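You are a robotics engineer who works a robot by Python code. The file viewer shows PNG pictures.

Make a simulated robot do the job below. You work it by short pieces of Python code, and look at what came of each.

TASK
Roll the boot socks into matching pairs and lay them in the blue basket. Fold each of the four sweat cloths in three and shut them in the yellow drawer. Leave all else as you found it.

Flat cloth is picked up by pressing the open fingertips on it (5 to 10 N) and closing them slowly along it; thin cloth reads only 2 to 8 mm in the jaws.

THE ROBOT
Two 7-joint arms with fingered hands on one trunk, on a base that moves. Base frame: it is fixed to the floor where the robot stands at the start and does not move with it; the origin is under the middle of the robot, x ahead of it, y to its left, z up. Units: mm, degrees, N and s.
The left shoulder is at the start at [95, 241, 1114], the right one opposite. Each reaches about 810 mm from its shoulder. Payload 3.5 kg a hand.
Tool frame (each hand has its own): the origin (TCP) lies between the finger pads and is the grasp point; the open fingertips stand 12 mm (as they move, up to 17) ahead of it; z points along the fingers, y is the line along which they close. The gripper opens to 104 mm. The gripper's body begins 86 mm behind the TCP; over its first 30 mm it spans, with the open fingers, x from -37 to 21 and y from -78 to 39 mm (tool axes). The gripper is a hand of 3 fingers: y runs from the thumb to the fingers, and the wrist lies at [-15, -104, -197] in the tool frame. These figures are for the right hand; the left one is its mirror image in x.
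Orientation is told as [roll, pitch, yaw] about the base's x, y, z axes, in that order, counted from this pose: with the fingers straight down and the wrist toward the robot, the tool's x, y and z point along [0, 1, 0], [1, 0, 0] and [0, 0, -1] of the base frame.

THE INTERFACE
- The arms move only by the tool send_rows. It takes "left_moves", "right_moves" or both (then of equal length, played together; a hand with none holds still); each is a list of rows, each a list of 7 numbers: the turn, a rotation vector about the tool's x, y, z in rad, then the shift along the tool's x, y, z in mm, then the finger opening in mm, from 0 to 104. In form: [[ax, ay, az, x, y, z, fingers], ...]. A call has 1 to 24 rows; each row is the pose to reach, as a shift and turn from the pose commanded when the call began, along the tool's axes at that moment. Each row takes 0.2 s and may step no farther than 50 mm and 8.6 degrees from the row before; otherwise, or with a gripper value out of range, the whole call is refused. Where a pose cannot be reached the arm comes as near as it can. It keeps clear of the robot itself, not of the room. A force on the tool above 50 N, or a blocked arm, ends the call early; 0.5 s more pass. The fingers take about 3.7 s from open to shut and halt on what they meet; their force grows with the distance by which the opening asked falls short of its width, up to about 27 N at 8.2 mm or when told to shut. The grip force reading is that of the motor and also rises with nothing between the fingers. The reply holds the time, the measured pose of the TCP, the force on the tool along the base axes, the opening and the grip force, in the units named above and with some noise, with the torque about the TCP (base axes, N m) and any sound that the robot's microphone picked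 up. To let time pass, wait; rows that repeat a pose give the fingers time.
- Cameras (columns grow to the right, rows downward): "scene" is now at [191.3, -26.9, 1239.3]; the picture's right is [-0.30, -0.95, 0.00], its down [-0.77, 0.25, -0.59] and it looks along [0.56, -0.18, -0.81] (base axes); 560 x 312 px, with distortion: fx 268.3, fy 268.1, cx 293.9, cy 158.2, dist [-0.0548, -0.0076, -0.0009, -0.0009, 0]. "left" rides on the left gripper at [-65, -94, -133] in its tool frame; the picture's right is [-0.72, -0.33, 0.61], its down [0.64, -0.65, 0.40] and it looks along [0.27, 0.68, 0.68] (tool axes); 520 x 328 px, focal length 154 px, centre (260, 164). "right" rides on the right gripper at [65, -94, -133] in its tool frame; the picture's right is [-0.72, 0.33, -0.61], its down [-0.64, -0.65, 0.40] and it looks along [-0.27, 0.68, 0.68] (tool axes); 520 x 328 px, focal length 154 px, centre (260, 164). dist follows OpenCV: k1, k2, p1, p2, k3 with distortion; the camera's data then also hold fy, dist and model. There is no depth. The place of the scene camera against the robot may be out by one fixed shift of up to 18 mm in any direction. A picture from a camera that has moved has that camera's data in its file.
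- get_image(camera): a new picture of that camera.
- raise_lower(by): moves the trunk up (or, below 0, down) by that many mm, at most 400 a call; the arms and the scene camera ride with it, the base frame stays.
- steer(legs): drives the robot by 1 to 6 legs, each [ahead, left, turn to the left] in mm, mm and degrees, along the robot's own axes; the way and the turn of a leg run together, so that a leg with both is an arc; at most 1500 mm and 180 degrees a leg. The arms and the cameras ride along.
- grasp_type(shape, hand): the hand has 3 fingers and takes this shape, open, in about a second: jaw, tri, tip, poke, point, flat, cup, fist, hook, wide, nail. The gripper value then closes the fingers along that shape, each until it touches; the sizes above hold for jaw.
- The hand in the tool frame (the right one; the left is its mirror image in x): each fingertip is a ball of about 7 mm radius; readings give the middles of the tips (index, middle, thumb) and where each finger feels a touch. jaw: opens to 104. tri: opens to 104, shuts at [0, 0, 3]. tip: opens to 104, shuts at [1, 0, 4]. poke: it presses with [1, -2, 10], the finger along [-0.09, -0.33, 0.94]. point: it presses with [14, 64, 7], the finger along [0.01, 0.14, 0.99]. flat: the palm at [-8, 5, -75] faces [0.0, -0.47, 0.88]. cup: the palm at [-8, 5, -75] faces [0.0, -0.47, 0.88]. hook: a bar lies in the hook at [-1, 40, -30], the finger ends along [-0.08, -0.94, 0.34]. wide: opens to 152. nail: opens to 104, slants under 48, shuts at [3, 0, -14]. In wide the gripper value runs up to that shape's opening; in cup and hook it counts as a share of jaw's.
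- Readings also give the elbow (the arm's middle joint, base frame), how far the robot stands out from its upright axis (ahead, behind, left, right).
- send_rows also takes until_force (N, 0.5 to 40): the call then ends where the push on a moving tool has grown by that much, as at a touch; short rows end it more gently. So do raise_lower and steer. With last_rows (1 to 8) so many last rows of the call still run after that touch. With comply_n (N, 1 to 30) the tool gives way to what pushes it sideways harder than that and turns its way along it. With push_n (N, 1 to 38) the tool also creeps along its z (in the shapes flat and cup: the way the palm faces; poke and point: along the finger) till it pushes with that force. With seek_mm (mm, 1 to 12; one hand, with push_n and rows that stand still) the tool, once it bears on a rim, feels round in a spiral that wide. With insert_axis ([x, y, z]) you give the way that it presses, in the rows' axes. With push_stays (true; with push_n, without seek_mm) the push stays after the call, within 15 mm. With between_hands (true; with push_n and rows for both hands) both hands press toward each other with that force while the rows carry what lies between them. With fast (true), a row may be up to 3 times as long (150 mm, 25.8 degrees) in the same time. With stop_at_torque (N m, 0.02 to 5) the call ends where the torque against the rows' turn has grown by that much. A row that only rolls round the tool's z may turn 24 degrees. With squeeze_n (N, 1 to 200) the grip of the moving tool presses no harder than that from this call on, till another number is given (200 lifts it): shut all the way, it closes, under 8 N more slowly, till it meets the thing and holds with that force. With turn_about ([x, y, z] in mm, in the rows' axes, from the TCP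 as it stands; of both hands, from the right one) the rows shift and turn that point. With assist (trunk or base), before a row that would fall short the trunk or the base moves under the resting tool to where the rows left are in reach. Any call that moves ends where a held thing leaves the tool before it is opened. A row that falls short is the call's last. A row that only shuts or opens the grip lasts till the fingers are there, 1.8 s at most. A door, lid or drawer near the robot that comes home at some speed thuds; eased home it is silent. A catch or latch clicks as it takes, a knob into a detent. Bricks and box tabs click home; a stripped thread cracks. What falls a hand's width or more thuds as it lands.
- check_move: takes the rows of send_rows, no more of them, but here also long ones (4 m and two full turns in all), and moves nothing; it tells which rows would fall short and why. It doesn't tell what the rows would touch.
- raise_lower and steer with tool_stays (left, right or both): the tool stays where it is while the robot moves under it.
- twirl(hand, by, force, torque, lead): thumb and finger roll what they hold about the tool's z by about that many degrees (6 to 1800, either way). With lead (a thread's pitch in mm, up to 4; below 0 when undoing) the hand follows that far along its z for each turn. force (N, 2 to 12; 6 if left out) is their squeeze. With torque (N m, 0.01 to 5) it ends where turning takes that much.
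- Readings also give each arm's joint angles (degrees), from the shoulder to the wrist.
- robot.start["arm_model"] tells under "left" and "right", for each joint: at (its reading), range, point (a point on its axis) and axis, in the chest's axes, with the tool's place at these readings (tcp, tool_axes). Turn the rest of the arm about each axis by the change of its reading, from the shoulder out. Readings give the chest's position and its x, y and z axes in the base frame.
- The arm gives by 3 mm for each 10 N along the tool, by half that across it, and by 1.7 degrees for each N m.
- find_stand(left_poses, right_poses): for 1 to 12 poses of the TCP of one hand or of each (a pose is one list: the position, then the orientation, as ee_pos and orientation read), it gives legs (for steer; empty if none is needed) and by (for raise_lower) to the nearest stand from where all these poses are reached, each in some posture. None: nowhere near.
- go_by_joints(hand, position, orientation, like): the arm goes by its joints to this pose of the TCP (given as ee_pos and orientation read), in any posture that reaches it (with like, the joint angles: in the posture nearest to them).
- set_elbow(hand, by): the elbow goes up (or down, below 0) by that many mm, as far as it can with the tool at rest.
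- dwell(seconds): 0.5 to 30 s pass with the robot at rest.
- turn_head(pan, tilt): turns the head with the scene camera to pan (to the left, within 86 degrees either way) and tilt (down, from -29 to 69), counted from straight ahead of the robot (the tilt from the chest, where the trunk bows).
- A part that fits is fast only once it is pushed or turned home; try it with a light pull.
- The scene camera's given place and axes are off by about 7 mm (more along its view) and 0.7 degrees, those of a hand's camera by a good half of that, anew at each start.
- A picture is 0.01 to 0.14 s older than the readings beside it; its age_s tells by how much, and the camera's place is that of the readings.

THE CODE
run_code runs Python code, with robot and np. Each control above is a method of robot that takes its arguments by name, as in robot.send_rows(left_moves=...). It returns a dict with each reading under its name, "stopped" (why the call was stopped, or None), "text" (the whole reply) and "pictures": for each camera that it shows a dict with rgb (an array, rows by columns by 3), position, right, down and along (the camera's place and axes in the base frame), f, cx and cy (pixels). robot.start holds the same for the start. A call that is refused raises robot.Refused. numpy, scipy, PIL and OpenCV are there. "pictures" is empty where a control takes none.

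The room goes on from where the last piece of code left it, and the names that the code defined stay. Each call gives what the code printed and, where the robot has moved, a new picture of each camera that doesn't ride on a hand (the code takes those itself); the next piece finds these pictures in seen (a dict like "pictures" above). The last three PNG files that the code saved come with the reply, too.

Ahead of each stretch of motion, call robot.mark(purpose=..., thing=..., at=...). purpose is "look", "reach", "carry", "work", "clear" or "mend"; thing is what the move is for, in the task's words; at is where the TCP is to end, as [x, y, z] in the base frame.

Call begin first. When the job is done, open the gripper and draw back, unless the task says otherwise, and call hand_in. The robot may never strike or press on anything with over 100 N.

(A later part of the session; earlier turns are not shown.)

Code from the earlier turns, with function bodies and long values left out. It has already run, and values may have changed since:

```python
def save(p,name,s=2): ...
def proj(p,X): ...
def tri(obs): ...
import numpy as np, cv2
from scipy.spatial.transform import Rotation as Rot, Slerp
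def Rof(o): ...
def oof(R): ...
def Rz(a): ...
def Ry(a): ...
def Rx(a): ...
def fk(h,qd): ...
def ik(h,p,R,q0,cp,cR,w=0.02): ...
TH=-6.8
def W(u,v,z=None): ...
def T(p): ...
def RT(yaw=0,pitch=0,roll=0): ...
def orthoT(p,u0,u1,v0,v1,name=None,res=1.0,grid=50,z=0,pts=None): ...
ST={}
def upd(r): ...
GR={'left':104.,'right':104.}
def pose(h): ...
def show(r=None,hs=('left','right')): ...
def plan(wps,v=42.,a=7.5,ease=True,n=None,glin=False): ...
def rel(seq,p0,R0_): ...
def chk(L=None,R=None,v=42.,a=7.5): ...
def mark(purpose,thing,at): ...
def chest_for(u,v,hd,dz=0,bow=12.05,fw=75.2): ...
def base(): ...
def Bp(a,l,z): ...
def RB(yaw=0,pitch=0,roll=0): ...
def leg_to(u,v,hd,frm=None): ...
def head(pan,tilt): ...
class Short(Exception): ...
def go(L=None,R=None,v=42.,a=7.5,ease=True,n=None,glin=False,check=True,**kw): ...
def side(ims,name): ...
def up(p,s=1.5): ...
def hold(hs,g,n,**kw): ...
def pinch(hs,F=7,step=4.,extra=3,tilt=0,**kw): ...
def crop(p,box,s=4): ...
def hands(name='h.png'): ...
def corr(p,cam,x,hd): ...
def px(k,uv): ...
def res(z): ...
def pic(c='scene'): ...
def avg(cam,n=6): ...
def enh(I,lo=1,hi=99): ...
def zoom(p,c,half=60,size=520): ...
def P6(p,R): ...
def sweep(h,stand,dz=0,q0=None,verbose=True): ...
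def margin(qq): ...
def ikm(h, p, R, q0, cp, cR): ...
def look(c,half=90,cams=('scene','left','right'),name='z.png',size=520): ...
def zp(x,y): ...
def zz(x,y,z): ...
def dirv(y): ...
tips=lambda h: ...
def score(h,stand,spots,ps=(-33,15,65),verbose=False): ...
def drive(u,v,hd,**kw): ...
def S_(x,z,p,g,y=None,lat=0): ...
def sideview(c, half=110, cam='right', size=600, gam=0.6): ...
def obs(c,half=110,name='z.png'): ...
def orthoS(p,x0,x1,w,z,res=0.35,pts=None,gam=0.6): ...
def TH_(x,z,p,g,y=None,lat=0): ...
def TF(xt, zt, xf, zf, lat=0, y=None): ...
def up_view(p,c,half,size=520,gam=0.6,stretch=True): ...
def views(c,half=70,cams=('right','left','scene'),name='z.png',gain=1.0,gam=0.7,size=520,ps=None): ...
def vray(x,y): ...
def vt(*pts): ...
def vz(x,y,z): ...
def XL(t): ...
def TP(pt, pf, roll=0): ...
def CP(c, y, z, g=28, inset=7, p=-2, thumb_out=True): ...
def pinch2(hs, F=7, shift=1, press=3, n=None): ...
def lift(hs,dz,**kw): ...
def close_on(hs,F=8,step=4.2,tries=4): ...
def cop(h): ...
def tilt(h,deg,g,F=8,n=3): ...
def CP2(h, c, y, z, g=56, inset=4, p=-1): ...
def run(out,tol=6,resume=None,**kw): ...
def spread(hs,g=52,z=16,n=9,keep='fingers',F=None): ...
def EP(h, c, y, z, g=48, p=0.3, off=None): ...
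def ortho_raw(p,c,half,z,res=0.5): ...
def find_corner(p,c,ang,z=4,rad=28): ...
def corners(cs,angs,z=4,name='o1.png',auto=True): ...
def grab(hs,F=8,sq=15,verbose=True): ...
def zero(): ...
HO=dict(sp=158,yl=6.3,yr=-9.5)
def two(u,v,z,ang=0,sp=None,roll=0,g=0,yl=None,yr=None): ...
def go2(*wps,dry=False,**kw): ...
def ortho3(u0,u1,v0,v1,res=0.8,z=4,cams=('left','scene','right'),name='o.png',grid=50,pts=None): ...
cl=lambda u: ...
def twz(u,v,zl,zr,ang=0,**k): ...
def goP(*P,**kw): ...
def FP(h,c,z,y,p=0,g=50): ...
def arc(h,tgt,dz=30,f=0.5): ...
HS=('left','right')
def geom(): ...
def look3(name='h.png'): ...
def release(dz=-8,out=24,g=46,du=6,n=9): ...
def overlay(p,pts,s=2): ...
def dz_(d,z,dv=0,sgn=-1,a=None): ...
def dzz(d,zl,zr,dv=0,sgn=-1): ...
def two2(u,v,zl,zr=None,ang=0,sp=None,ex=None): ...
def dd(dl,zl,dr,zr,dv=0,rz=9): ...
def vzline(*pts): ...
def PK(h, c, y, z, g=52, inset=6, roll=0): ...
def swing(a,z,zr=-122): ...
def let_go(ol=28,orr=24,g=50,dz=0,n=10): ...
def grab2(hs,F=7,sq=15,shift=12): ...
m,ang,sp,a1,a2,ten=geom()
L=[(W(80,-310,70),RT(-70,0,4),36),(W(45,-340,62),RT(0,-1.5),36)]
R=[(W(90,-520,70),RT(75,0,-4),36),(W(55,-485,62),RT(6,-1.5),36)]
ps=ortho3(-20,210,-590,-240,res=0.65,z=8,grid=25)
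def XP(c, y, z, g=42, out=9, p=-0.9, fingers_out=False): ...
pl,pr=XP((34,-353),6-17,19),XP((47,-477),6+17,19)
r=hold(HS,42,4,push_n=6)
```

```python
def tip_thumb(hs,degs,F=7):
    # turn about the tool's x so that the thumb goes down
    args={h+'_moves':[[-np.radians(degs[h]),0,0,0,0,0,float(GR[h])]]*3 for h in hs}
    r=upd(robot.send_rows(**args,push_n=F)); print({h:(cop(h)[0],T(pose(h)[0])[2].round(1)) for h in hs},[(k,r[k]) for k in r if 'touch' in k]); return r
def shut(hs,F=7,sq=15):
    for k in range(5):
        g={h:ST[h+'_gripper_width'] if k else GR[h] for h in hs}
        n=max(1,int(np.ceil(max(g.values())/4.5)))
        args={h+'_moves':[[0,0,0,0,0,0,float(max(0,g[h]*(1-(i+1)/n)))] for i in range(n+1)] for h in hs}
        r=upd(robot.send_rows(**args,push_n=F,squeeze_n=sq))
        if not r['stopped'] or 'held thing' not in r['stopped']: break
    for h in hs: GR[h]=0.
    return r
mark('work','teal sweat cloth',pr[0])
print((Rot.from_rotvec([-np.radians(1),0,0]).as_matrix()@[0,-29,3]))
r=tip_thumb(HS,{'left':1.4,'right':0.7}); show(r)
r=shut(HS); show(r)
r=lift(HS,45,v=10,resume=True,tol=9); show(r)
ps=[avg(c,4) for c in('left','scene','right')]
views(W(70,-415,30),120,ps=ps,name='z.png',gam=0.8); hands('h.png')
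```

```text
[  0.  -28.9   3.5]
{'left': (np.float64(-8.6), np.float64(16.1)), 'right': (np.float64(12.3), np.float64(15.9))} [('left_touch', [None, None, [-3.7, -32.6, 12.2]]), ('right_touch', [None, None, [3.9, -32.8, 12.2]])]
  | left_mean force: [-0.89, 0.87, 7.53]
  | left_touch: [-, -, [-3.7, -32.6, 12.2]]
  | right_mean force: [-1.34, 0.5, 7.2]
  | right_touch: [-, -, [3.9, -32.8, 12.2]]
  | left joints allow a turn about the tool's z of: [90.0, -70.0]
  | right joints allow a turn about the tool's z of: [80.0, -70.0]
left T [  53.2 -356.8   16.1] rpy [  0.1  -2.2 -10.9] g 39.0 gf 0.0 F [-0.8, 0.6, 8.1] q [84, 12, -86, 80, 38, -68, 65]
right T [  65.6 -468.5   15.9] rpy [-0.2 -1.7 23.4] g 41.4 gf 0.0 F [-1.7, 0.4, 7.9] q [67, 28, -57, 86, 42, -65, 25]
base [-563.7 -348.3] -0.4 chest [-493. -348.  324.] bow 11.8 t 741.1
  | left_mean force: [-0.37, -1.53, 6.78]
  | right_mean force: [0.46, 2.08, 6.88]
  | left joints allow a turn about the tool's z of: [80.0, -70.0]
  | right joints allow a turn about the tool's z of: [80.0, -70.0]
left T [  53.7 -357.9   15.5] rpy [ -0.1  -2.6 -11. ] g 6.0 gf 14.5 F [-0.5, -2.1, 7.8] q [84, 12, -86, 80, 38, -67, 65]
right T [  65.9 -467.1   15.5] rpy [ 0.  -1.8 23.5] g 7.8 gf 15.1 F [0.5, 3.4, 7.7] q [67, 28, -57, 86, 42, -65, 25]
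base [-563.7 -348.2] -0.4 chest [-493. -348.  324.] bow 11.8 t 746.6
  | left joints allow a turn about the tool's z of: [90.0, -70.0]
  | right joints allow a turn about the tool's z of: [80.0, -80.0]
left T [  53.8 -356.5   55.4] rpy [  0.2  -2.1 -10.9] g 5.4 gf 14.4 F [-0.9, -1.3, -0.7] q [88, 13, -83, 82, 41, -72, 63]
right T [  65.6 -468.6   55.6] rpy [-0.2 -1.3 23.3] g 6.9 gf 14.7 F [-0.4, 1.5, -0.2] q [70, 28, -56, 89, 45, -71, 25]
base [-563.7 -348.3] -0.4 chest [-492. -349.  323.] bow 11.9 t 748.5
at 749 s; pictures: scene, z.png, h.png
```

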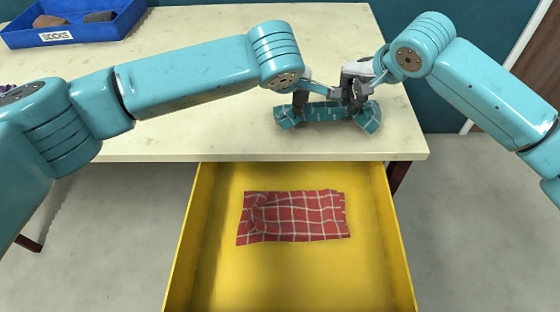

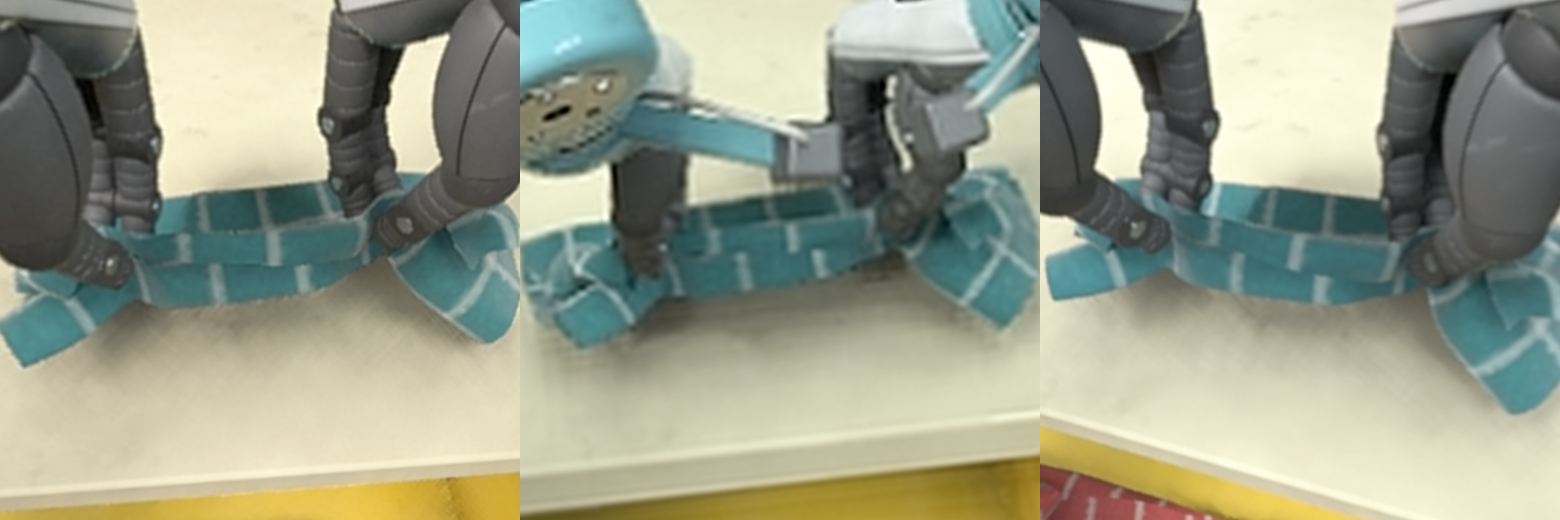

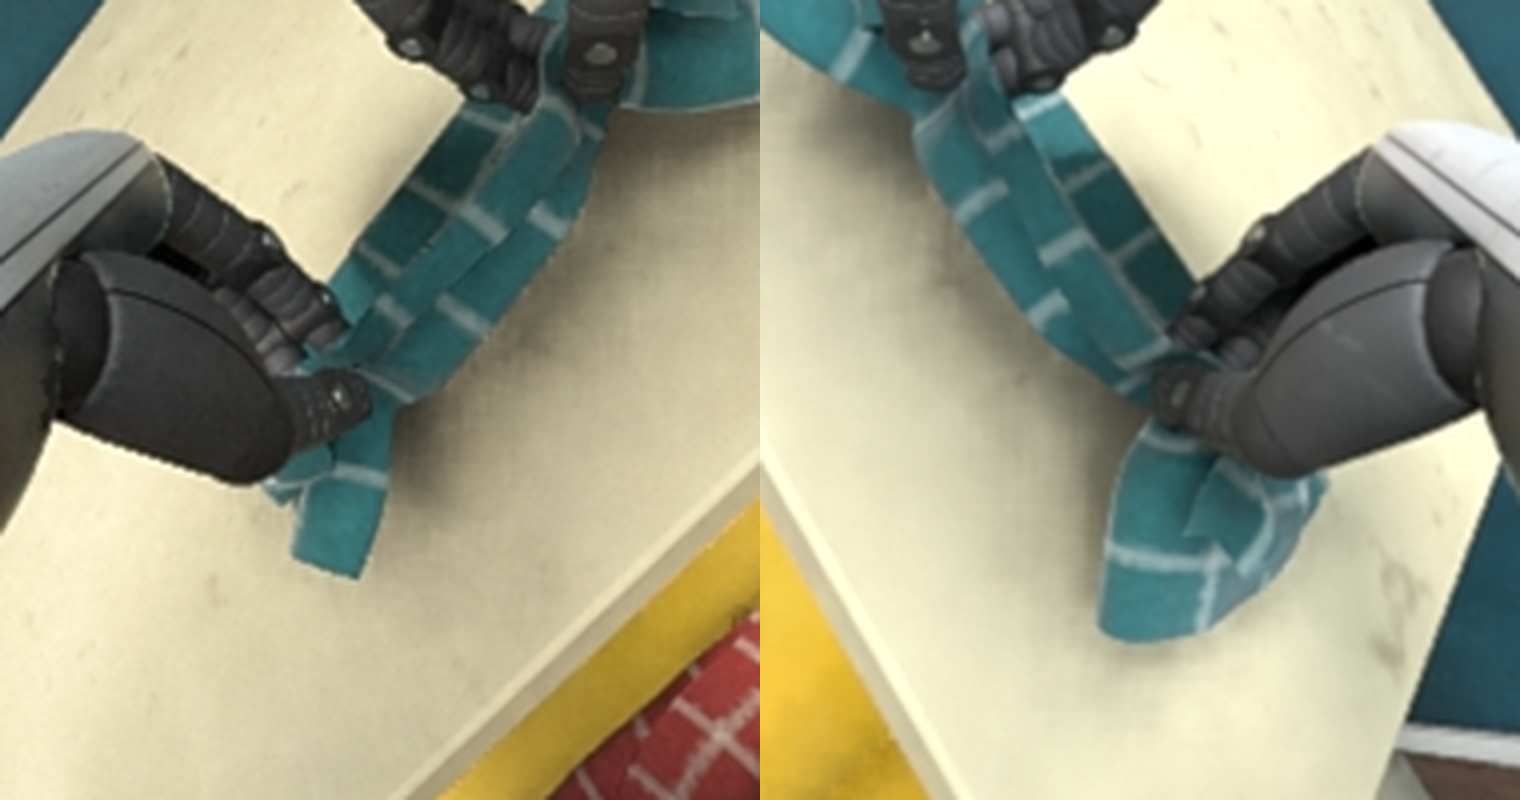

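```python
m,ang,sp,a1,a2,ten=geom(); RR={h:Rz(-ang)@pose(h)[1] for h in HS}; SP=sp-2; print(m,ang,sp)
mark('carry','teal sweat cloth',W(-150,-395,-100))
P=[two2(50,-405,140,ang=4),two2(-60,-360,135,ang=0),two2(-80,-338,60,ang=0)]
r=goP(*P,v=24,resume=True,tol=9); show(r)
ps=[avg(c,2) for c in('left','scene','right')]
views(W(-70,-338,0),150,ps=ps,name='z.png',gam=0.7); save(ps[1],'s.png',2)
```

```text
[  59.7 -412.6   55.5] 6.037457010551023 112.70998181172776
  | left joints allow a turn about the tool's z of: [220.0, -40.0]
  | right joints allow a turn about the tool's z of: [30.0, -220.0]
left T [ -80.6 -282.6   60.1] rpy [  0.1  -1.9 -16.9] g 5.4 gf 14.7 F [-0.3, -0.6, -0.2] q [84, 35, -85, 124, 38, -82, 73]
right T [ -79.4 -393.6   59.5] rpy [-0.3 -1.3 17.4] g 6.6 gf 14.7 F [-0.4, 1.1, -0.2] q [65, 25, -64, 121, 30, -93, 57]
base [-563.7 -348.3] -0.4 chest [-492. -349.  324.] bow 11.9 t 751.9
at 754 s; pictures: scene, z.png, s.png
```

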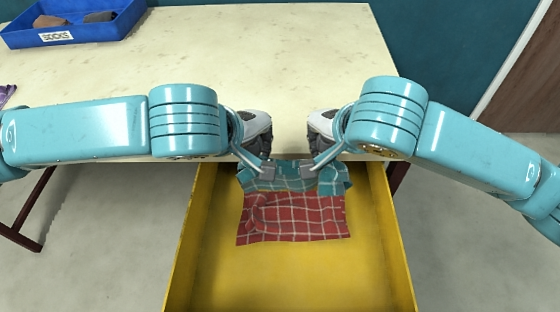

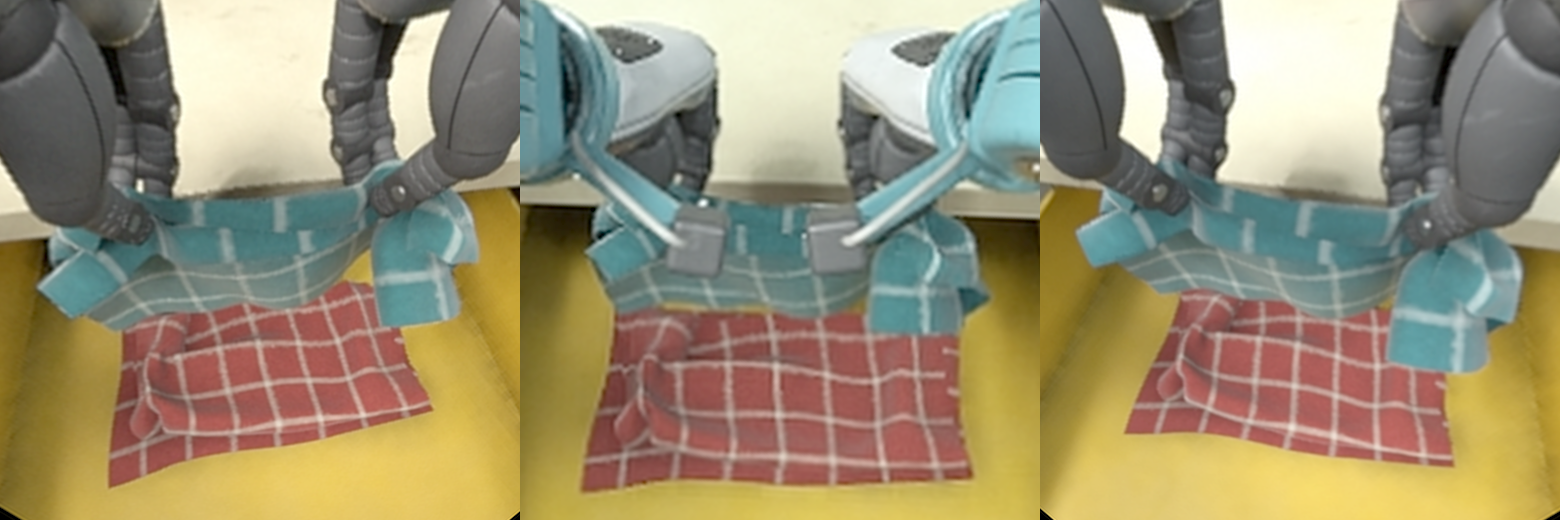

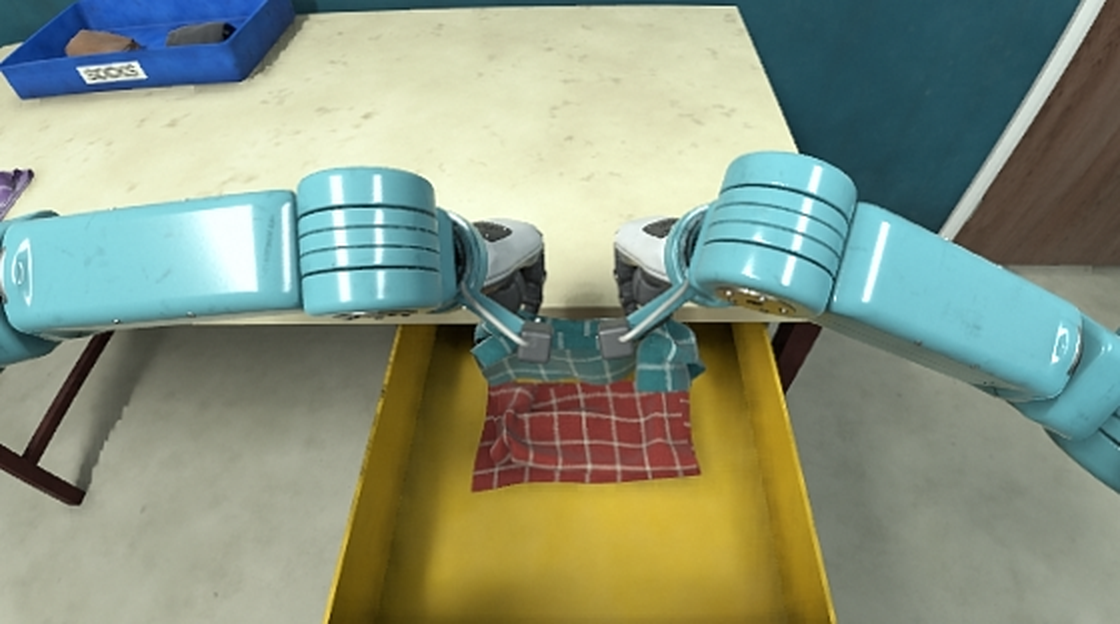

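```python
print('hemL',vt((122,330),(612,310),(1150,293))); print('wingL',vt((40,290),(588,255),(1078,232))); print('wingR',vt((378,327),(870,333),(1390,365)), vt((457,320),(962,331),(1488,368))); print('hem mid',vt((258,304),(770,313),(1295,311)))
```

```text
hemL (array([ -84.5, -242.2,  -38.7]), [6.9, 5.4, 2.2])
wingL (array([-100.4, -239.2,   45.3]), [0.3, 0.3, 0.2])
wingR (array([-128.1, -387.2,   17.5]), [1.6, 1.1, 2.5]) (array([-119.3, -437.1,    2.3]), [4.4, 3.6, 0.9])
hem mid (array([ -78.7, -334.8,  -44.4]), [2.9, 2.6, 2.8])
at 754 s; pictures: none, as the robot has not moved
```

```python
def two3(u,v,z,p=0,ang=0,sp=None):
    L,R=two2(u,v,z,ang=ang,sp=sp); Q=Rz(TH)@Ry(p)@Rz(-TH); return (L[0],Q@L[1],0),(R[0],Q@R[1],0)
P=[two3(-140,-362,0,0),two3(-163,-366,-46,3),two3(-215,-345,-85,10),two3(-255,-332,-114,16)]
mark('carry','teal sweat cloth',P[-1][1][0])
r=goP(*P,v=[24,16,14,12],resume=True,tol=9); show(r)
ps=[avg(c,2) for c in('left','scene','right')]
views(W(-225,-335,-135),150,ps=ps,name='z.png',gam=0.7)
side([orthoT(p,-330,-60,-540,-130,None,res=0.8,z=-144) for p in ps],'o.png')
```

```text
| left joints allow a turn about the tool's z of: [60.0, -40.0]
  | right joints allow a turn about the tool's z of: [40.0, -240.0]
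left T [-254.7 -275.8 -114.1] rpy [ -4.5  13.  -17.6] g 5.4 gf 15.7 F [-0.4, 0.7, -0.4] q [61, 36, -102, 129, 18, -78, 87]
right T [-255.5 -386.9 -114.2] rpy [ 4.7 14.  17.5] g 6.6 gf 14.9 F [-0.7, 0.6, 1.0] q [41, 28, -80, 125, 14, -87, 69]
base [-563.7 -348.2] -0.4 chest [-492. -349.  323.] bow 11.9 t 758.2
at 758 s; pictures: scene, z.png, o.png
```

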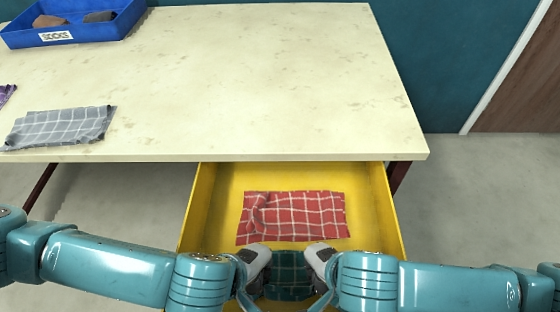

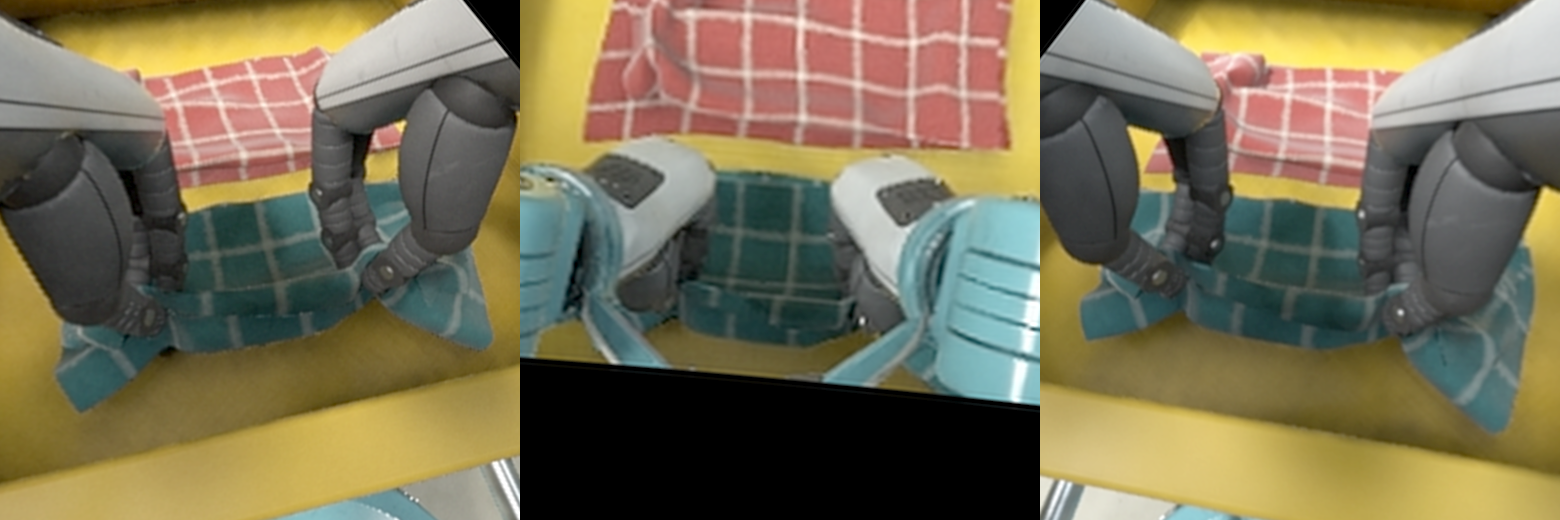

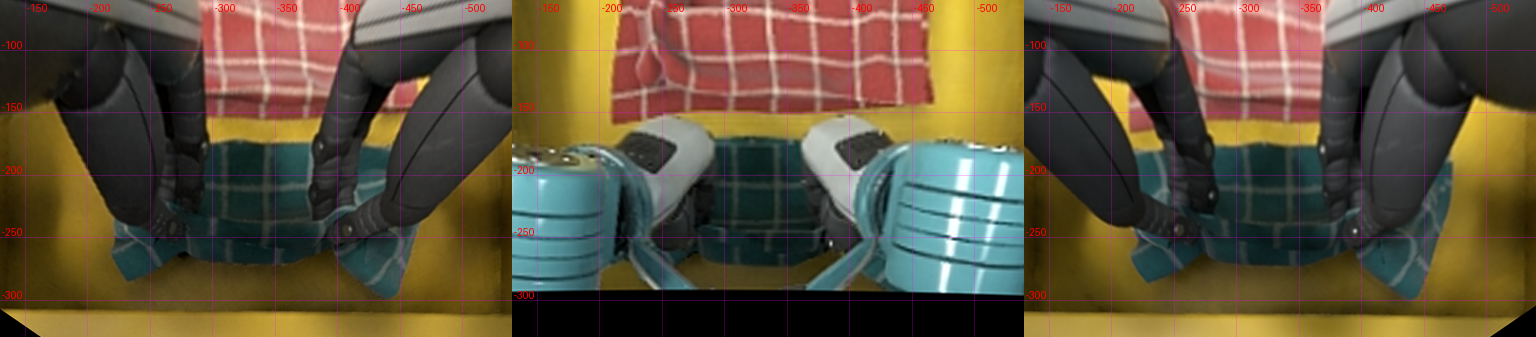

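```python
mark('clear','teal sweat cloth',W(-150,-440,70))
sh=Rz(TH)@np.array([-9,0,-5.])
r=go(L=[(pose('left')[0]+sh,pose('left')[1],30)],R=[(pose('right')[0]+sh,pose('right')[1],30)],n=7,ease=False,glin=True,resume=True,check=False)
L=[(W(-258,-272,-80),pose('left')[1],30),(W(-190,-235,0),RT(-17,5),42),(W(-110,-235,75),RT(-12,-2),42)]
R=[(W(-258,-391,-80),pose('right')[1],30),(W(-190,-428,0),RT(17,5),42),(W(-110,-440,75),RT(12,-2),42)]
r=go(L=L,R=R,v=[16,28,28],resume=True,tol=9); show(r)
head(0,62)
ps=[avg(c,3) for c in('left','scene','right')]
views(W(-170,-335,-135),190,ps=ps,name='z.png',gam=0.7)
side([orthoT(p,-330,10,-540,-130,None,res=0.8,z=-144) for p in ps],'o.png')
```

```text
| left joints allow a turn about the tool's z of: [240.0, -90.0]
  | right joints allow a turn about the tool's z of: [20.0, -240.0]
left T [-110.  -235.8   75. ] rpy [ -0.1  -1.7 -12.1] g 42.3 gf 0.0 F [-0.3, 0.5, 0.2] q [86, 44, -84, 135, 40, -86, 78]
right T [-109.9 -439.6   75.8] rpy [-0.1 -2.  12.2] g 39.9 gf 0.0 F [-0.4, 0.4, -0.6] q [63, 33, -61, 133, 30, -100, 62]
base [-563.7 -348.2] -0.4 chest [-492. -349.  323.] bow 11.9 t 762.9
at 764 s; pictures: scene, z.png, o.png
```

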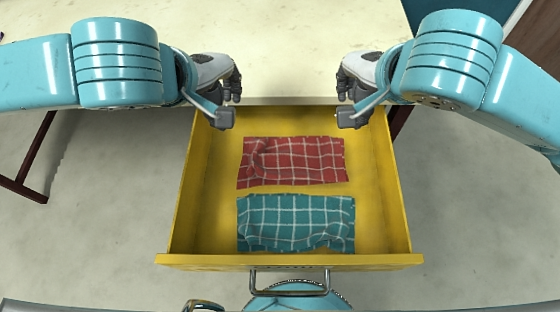

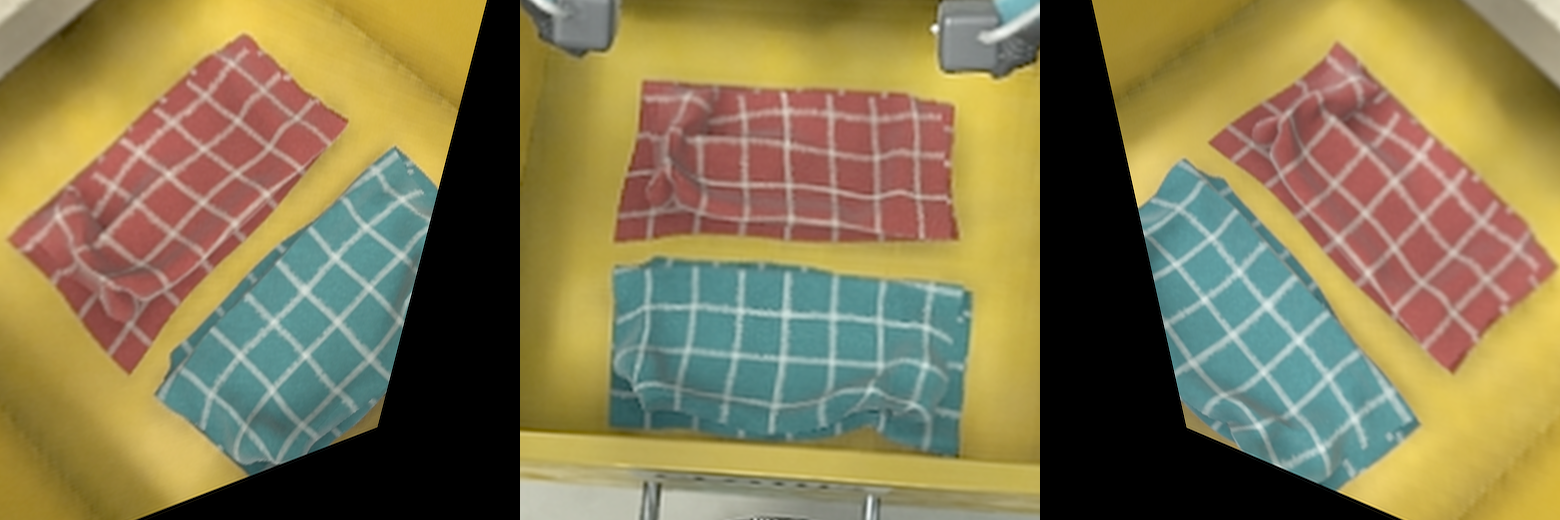

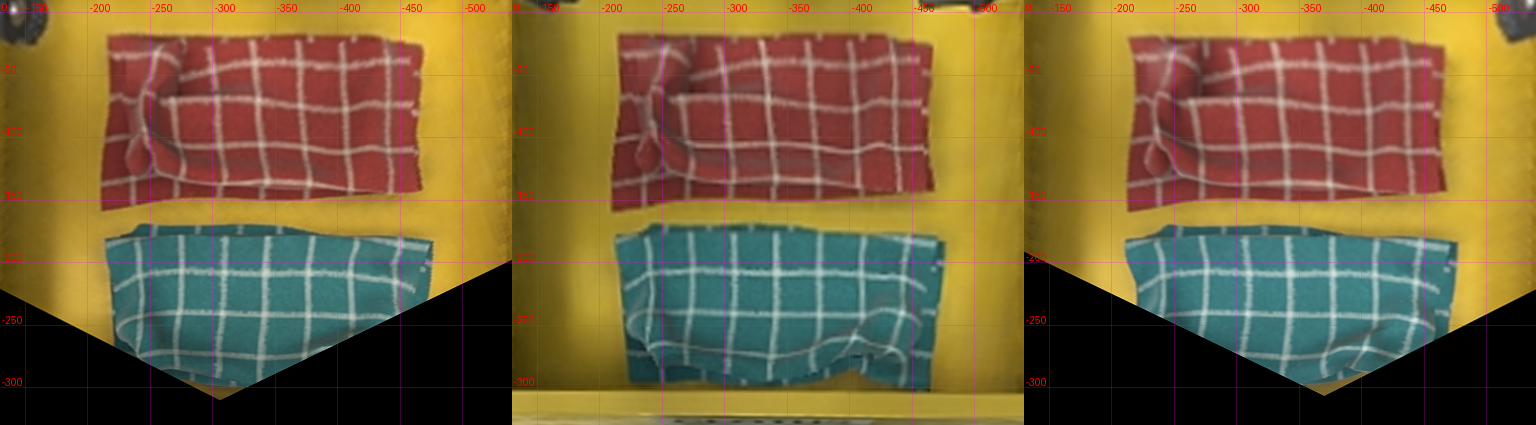

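```python
pl,pr=XP((2,305),7-6,58),XP((20,140),7+6,58)
mark('reach','grey sweat cloth',pr[0])
r=drive(-564,225,0); head(0,50)
r=go(L=[pl],R=[pr],v=30); show(r)
ps=ortho3(-40,170,60,400,res=0.65,z=8,grid=25)
views(W(20,225,10),130,ps=ps,name='z.png',gam=0.8)
```

```text
| left joints allow a turn about the tool's z of: [130.0, -110.0]
  | right joints allow a turn about the tool's z of: [110.0, -100.0]
left T [ 22.1 304.1  57.9] rpy [ 0.2 -1.1  0.8] g 42.3 gf 0.1 F [0.0, 0.1, -0.4] q [87, 26, -83, 99, 40, -81, 75]
right T [ 39.8 143.8  57.9] rpy [ 0.  -0.8 13. ] g 39.9 gf 0.1 F [-0.6, 0.7, -0.1] q [70, 23, -58, 95, 35, -81, 44]
base [-569.   227.8] -0.2 chest [-493.  225.  323.] bow 11.9 t 771.0
at 771 s; pictures: scene, o.png, z.png
```

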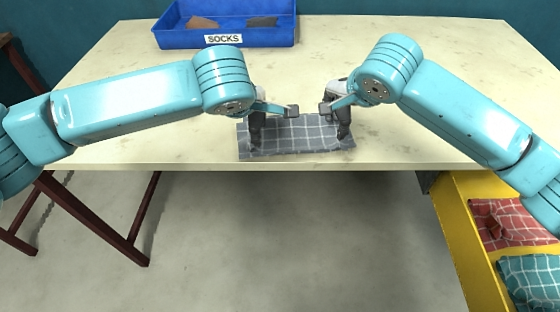

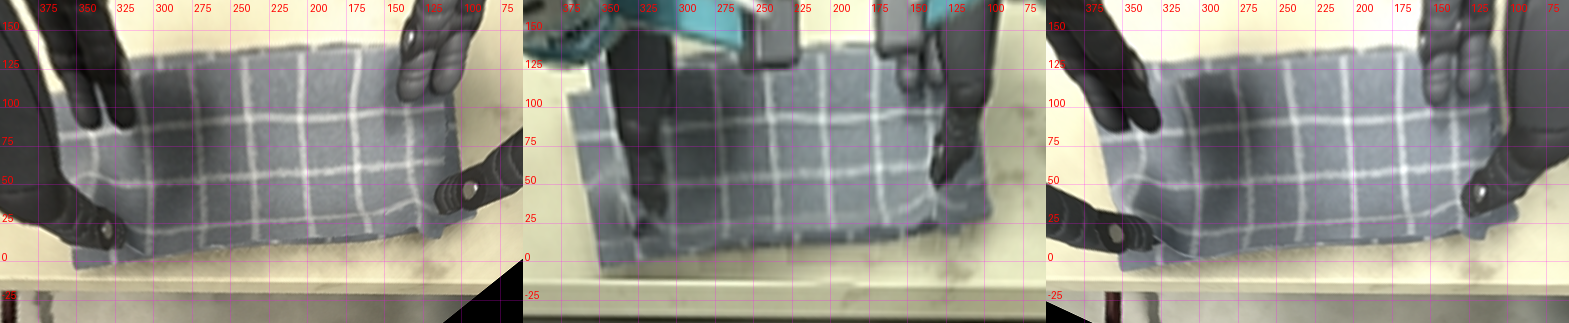

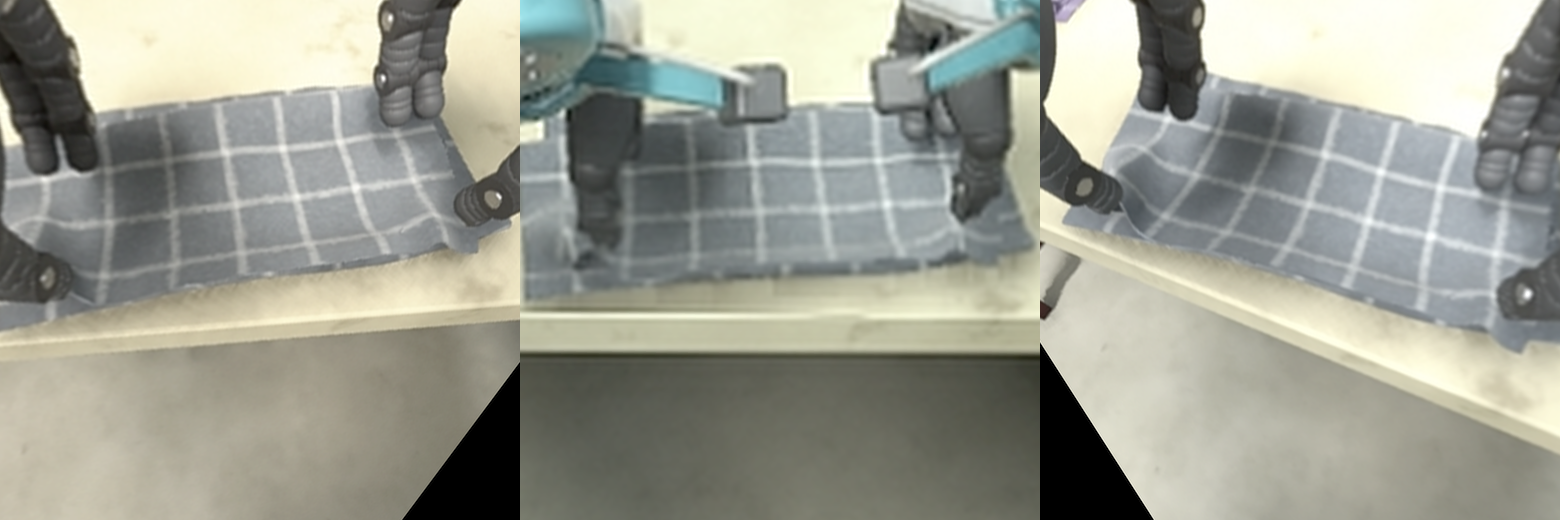

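```python
pl,pr=XP((3,304),5-6,19,out=7.5,p=-2.2),XP((17,139),5+7,19,out=8,p=-2.0)
r=go(L=[(pl[0]+[0,0,14],pl[1],42),pl],R=[(pr[0]+[0,0,14],pr[1],42),pr],v=[14,8],ease=False); zero()
mark('work','grey sweat cloth',pr[0])
r=hold(HS,42,4,push_n=7); print({h:(cop(h)[0],T(pose(h)[0])[2].round(1)) for h in HS},[(k,r[k]) for k in r if 'touch' in k])
need={h:(0.8 if cop(h)[0]>18 else 0.) for h in HS}
if any(need.values()): tip_thumb(HS,need)
r=shut(HS)
r=lift(HS,45,v=10,resume=True,tol=9); show(r)
ps=[avg(c,3) for c in('left','scene','right')]
views(W(40,225,30),140,ps=ps,name='z.png',gam=0.8); hands('h.png')
```

```text
{'left': (np.float64(-14.3), np.float64(15.6)), 'right': (np.float64(-17.9), np.float64(15.9))} [('left_touch', [None, None, [-2.3, -33.5, 12.5]]), ('right_touch', [None, None, [3.2, -32.7, 12.1]])]
  | left joints allow a turn about the tool's z of: [130.0, -110.0]
  | right joints allow a turn about the tool's z of: [110.0, -110.0]
left T [ 24.2 303.3  55.1] rpy [-0.4 -1.8 -0.8] g 8.4 gf 14.9 F [-0.5, 0.0, -0.6] q [85, 27, -82, 100, 39, -80, 73]
right T [ 37.4 143.3  55.6] rpy [ 0. -2. 12.] g 7.5 gf 14.7 F [0.0, 0.6, -0.7] q [69, 24, -59, 97, 33, -81, 46]
base [-569.   227.8] -0.2 chest [-493.  225.  323.] bow 11.9 t 780.3
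at 780 s; pictures: scene, z.png, h.png
```

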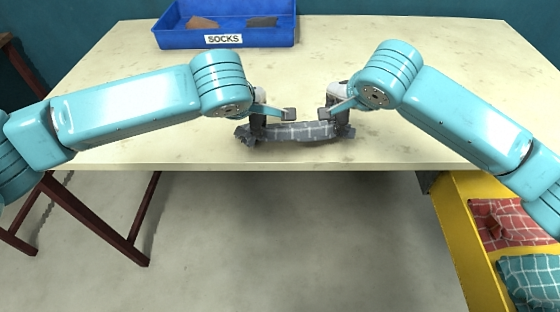

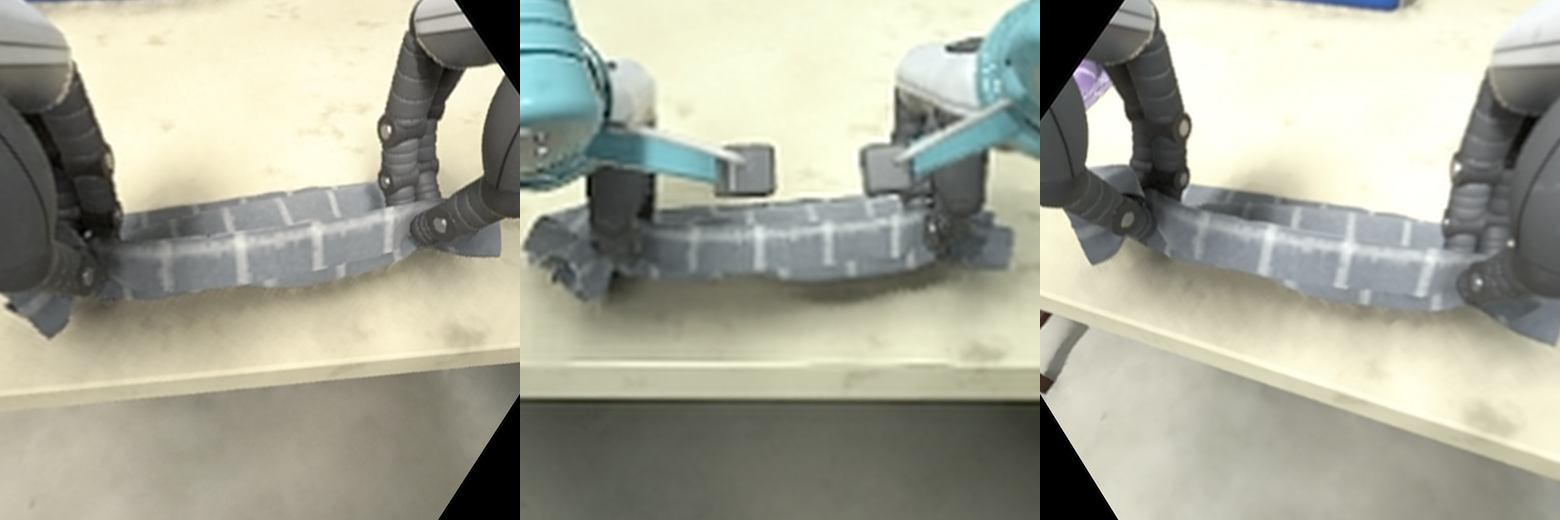

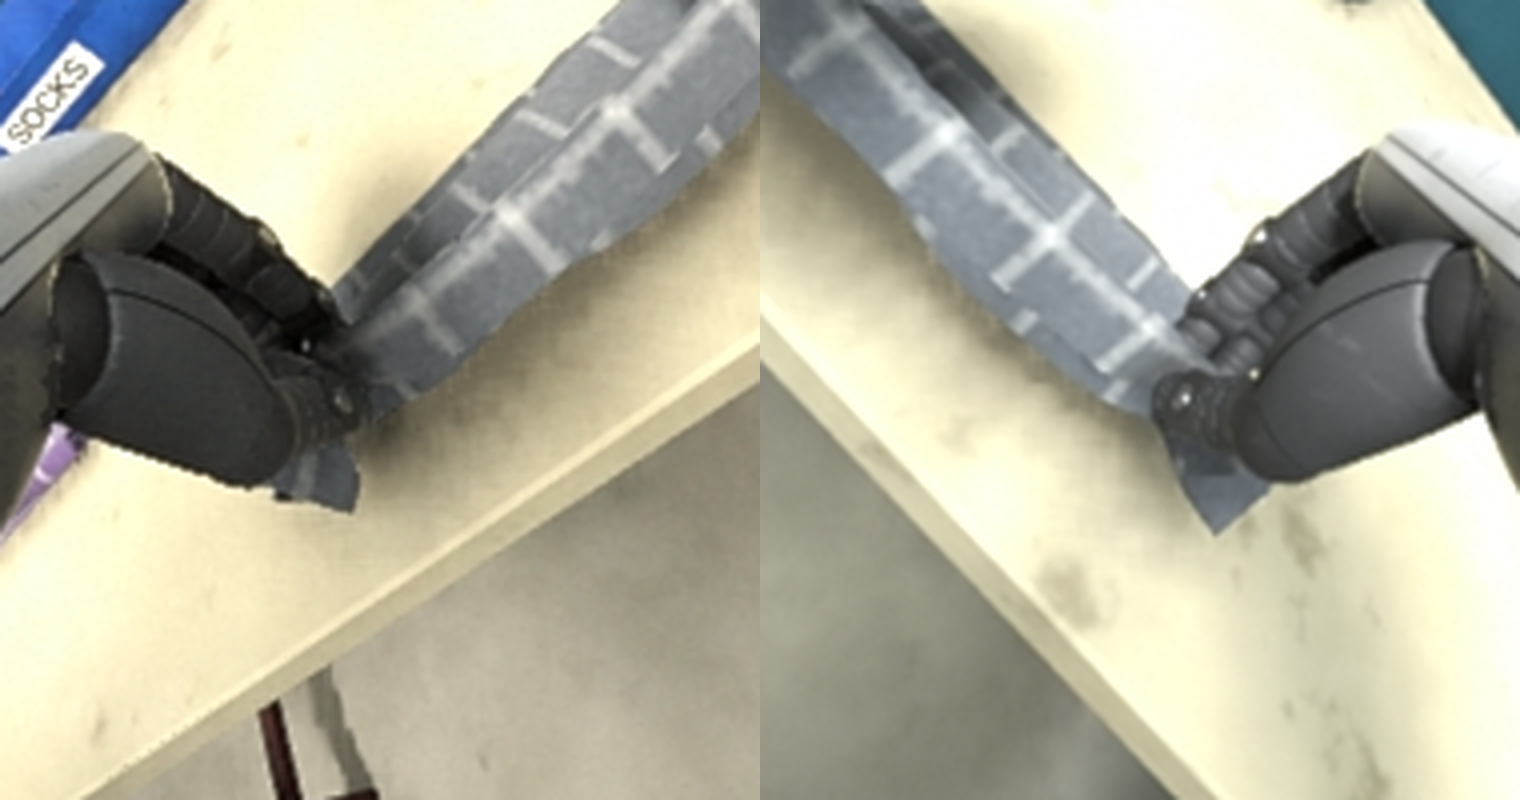

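```python
m,ang,sp,a1,a2,ten=geom(); RR={h:Rz(-ang)@pose(h)[1] for h in HS}; SP=sp+1; print(m,ang,sp)
mark('carry','grey sweat cloth',W(-130,-418,-95))
r=goP(two2(15,224,115,ang=3),two2(-45,228,135,ang=0),v=24,resume=True,tol=9)
r=drive(-566,-338,0); head(0,58)
m,ang,sp,a1,a2,ten=geom(); print(m,ang,sp)
r=goP(two2(-45,-338,40,ang=0),v=20,resume=True,tol=9); show(r)
ps=[avg(c,2) for c in('left','scene','right')]
views(W(-50,-338,-40),160,ps=ps,name='z.png',gam=0.7)
```

```text
[ 30.8 223.3  55.4] 4.72910973404565 160.5048285878029
[ -40.1 -337.8  134.5] 0.1650188223974709 160.97816622138544
  | left joints allow a turn about the tool's z of: [220.0, -110.0]
  | right joints allow a turn about the tool's z of: [110.0, -220.0]
left T [ -45.3 -256.5   40.8] rpy [-0.3 -2.  -5.5] g 8.4 gf 15.2 F [-0.9, -0.2, -0.3] q [82, 34, -85, 117, 34, -83, 79]
right T [ -44.8 -418.4   40.6] rpy [ 0.2 -2.   7.2] g 7.5 gf 14.8 F [-0.2, 0.5, 0.3] q [62, 28, -62, 117, 25, -92, 61]
base [-564.4 -344.3] 0.1 chest [-489. -342.  324.] bow 11.8 t 789.5
at 790 s; pictures: scene, z.png
```

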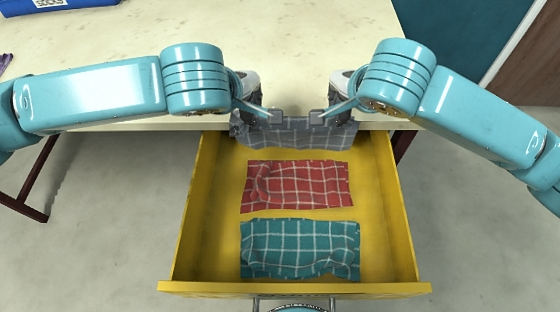

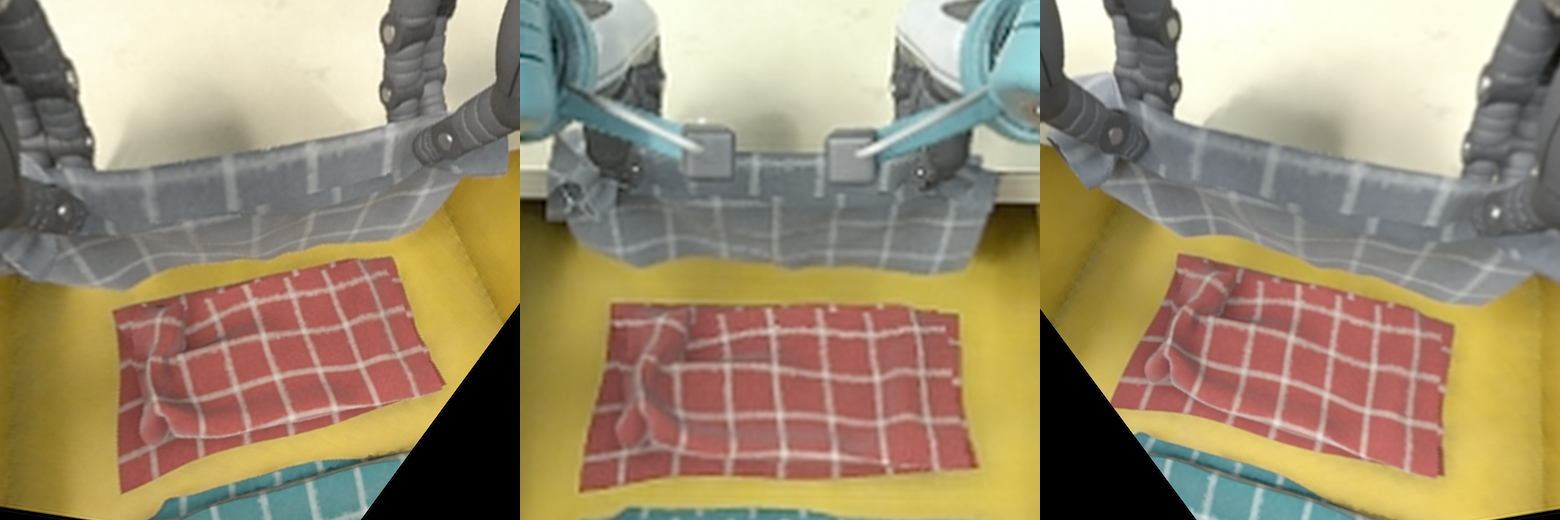

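```python
import inspect
print(geom())
for h in ['left','right']: print(h, T(pose(h)[0]))
hands()
```

```text
(array([ -45. , -337.5,   40.7]), np.float64(0.17075373313743114), np.float64(161.98302380187872), np.float64(84.32924626686257), np.float64(-82.97075373313743), 0.3)
left [ -45.3 -256.5   40.8]
right [ -44.8 -418.4   40.6]
at 790 s; pictures: h.png
```

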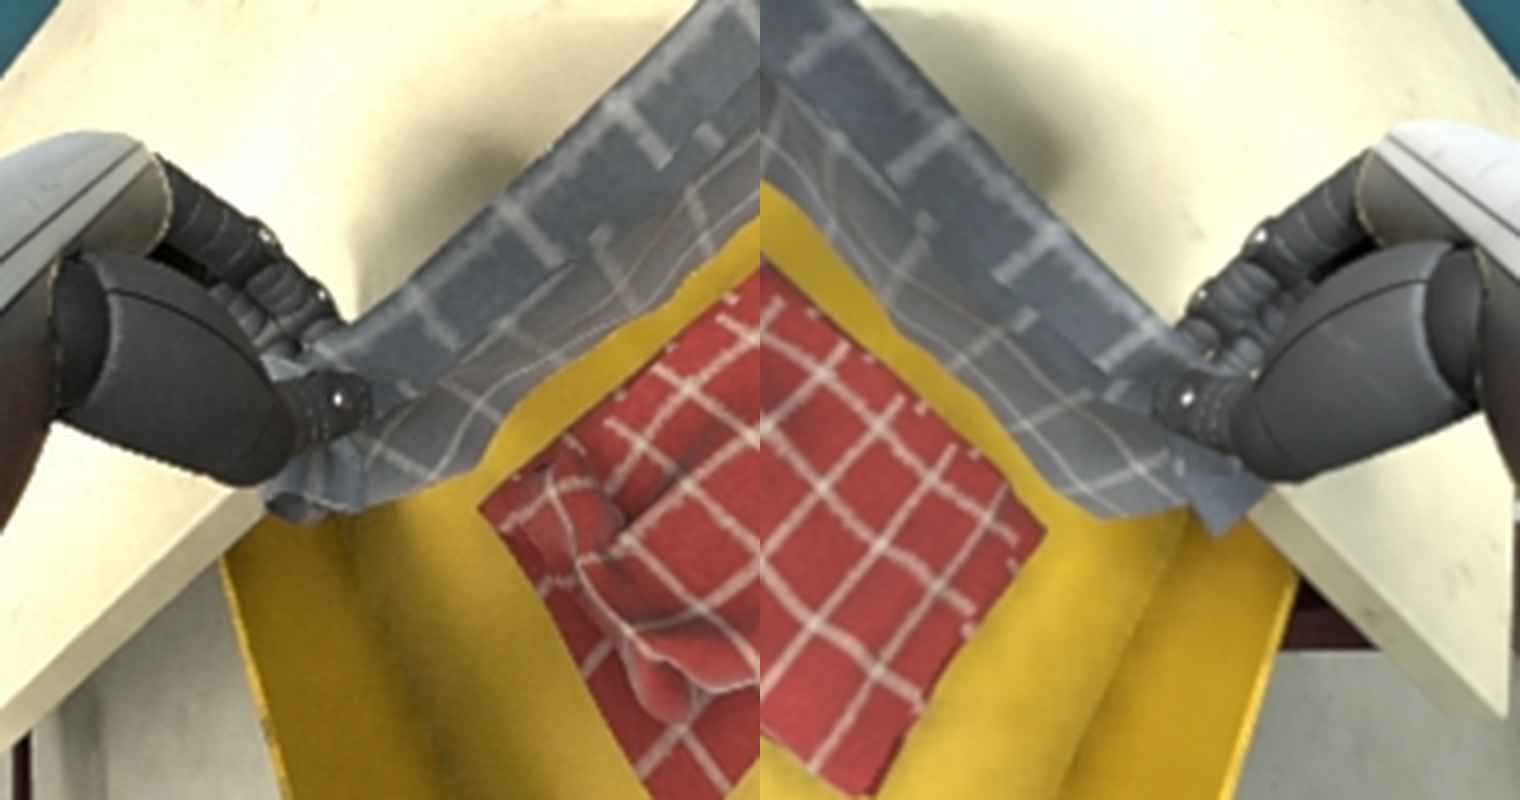

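```python
ps=look3()
print(ST.get('time'), ST['left_gripper_width'], ST['right_gripper_width'])
for P in [two3(-42,-338,-30), two3(-90,-338,-70,5), two3(-130,-338,-98,10)]:
    for (p,R,g) in P:
        Rt=Rz(-TH)@R
        print(T(p).round(0),'z',Rt[:,2].round(2),'finger back',(T(p)+Rt@np.array([0,45,-60])).round(0),(T(p)+Rt@np.array([0,39,-100])).round(0))
```

```text
None 8.4 7.5
[ -42. -257.  -30.] z [ 0. -0. -1.] finger back [   1. -261.   31.] [  -6. -260.   71.]
[ -42. -419.  -30.] z [ 0.  0. -1.] finger back [   1. -413.   32.] [  -7. -414.   71.]
[ -90. -257.  -70.] z [-0.1 -0.  -1. ] finger back [ -42. -261.  -13.] [ -46. -260.   28.]
[ -90. -419.  -70.] z [-0.1  0.  -1. ] finger back [ -42. -413.  -12.] [ -46. -414.   28.]
[-130. -257.  -98.] z [-0.1 -0.  -1. ] finger back [ -77. -261.  -45.] [ -77. -260.   -5.]
[-130. -419.  -98.] z [-0.1  0.  -1. ] finger back [ -77. -413.  -45.] [ -78. -414.   -4.]
at 790 s; pictures: h.png, s.png
```

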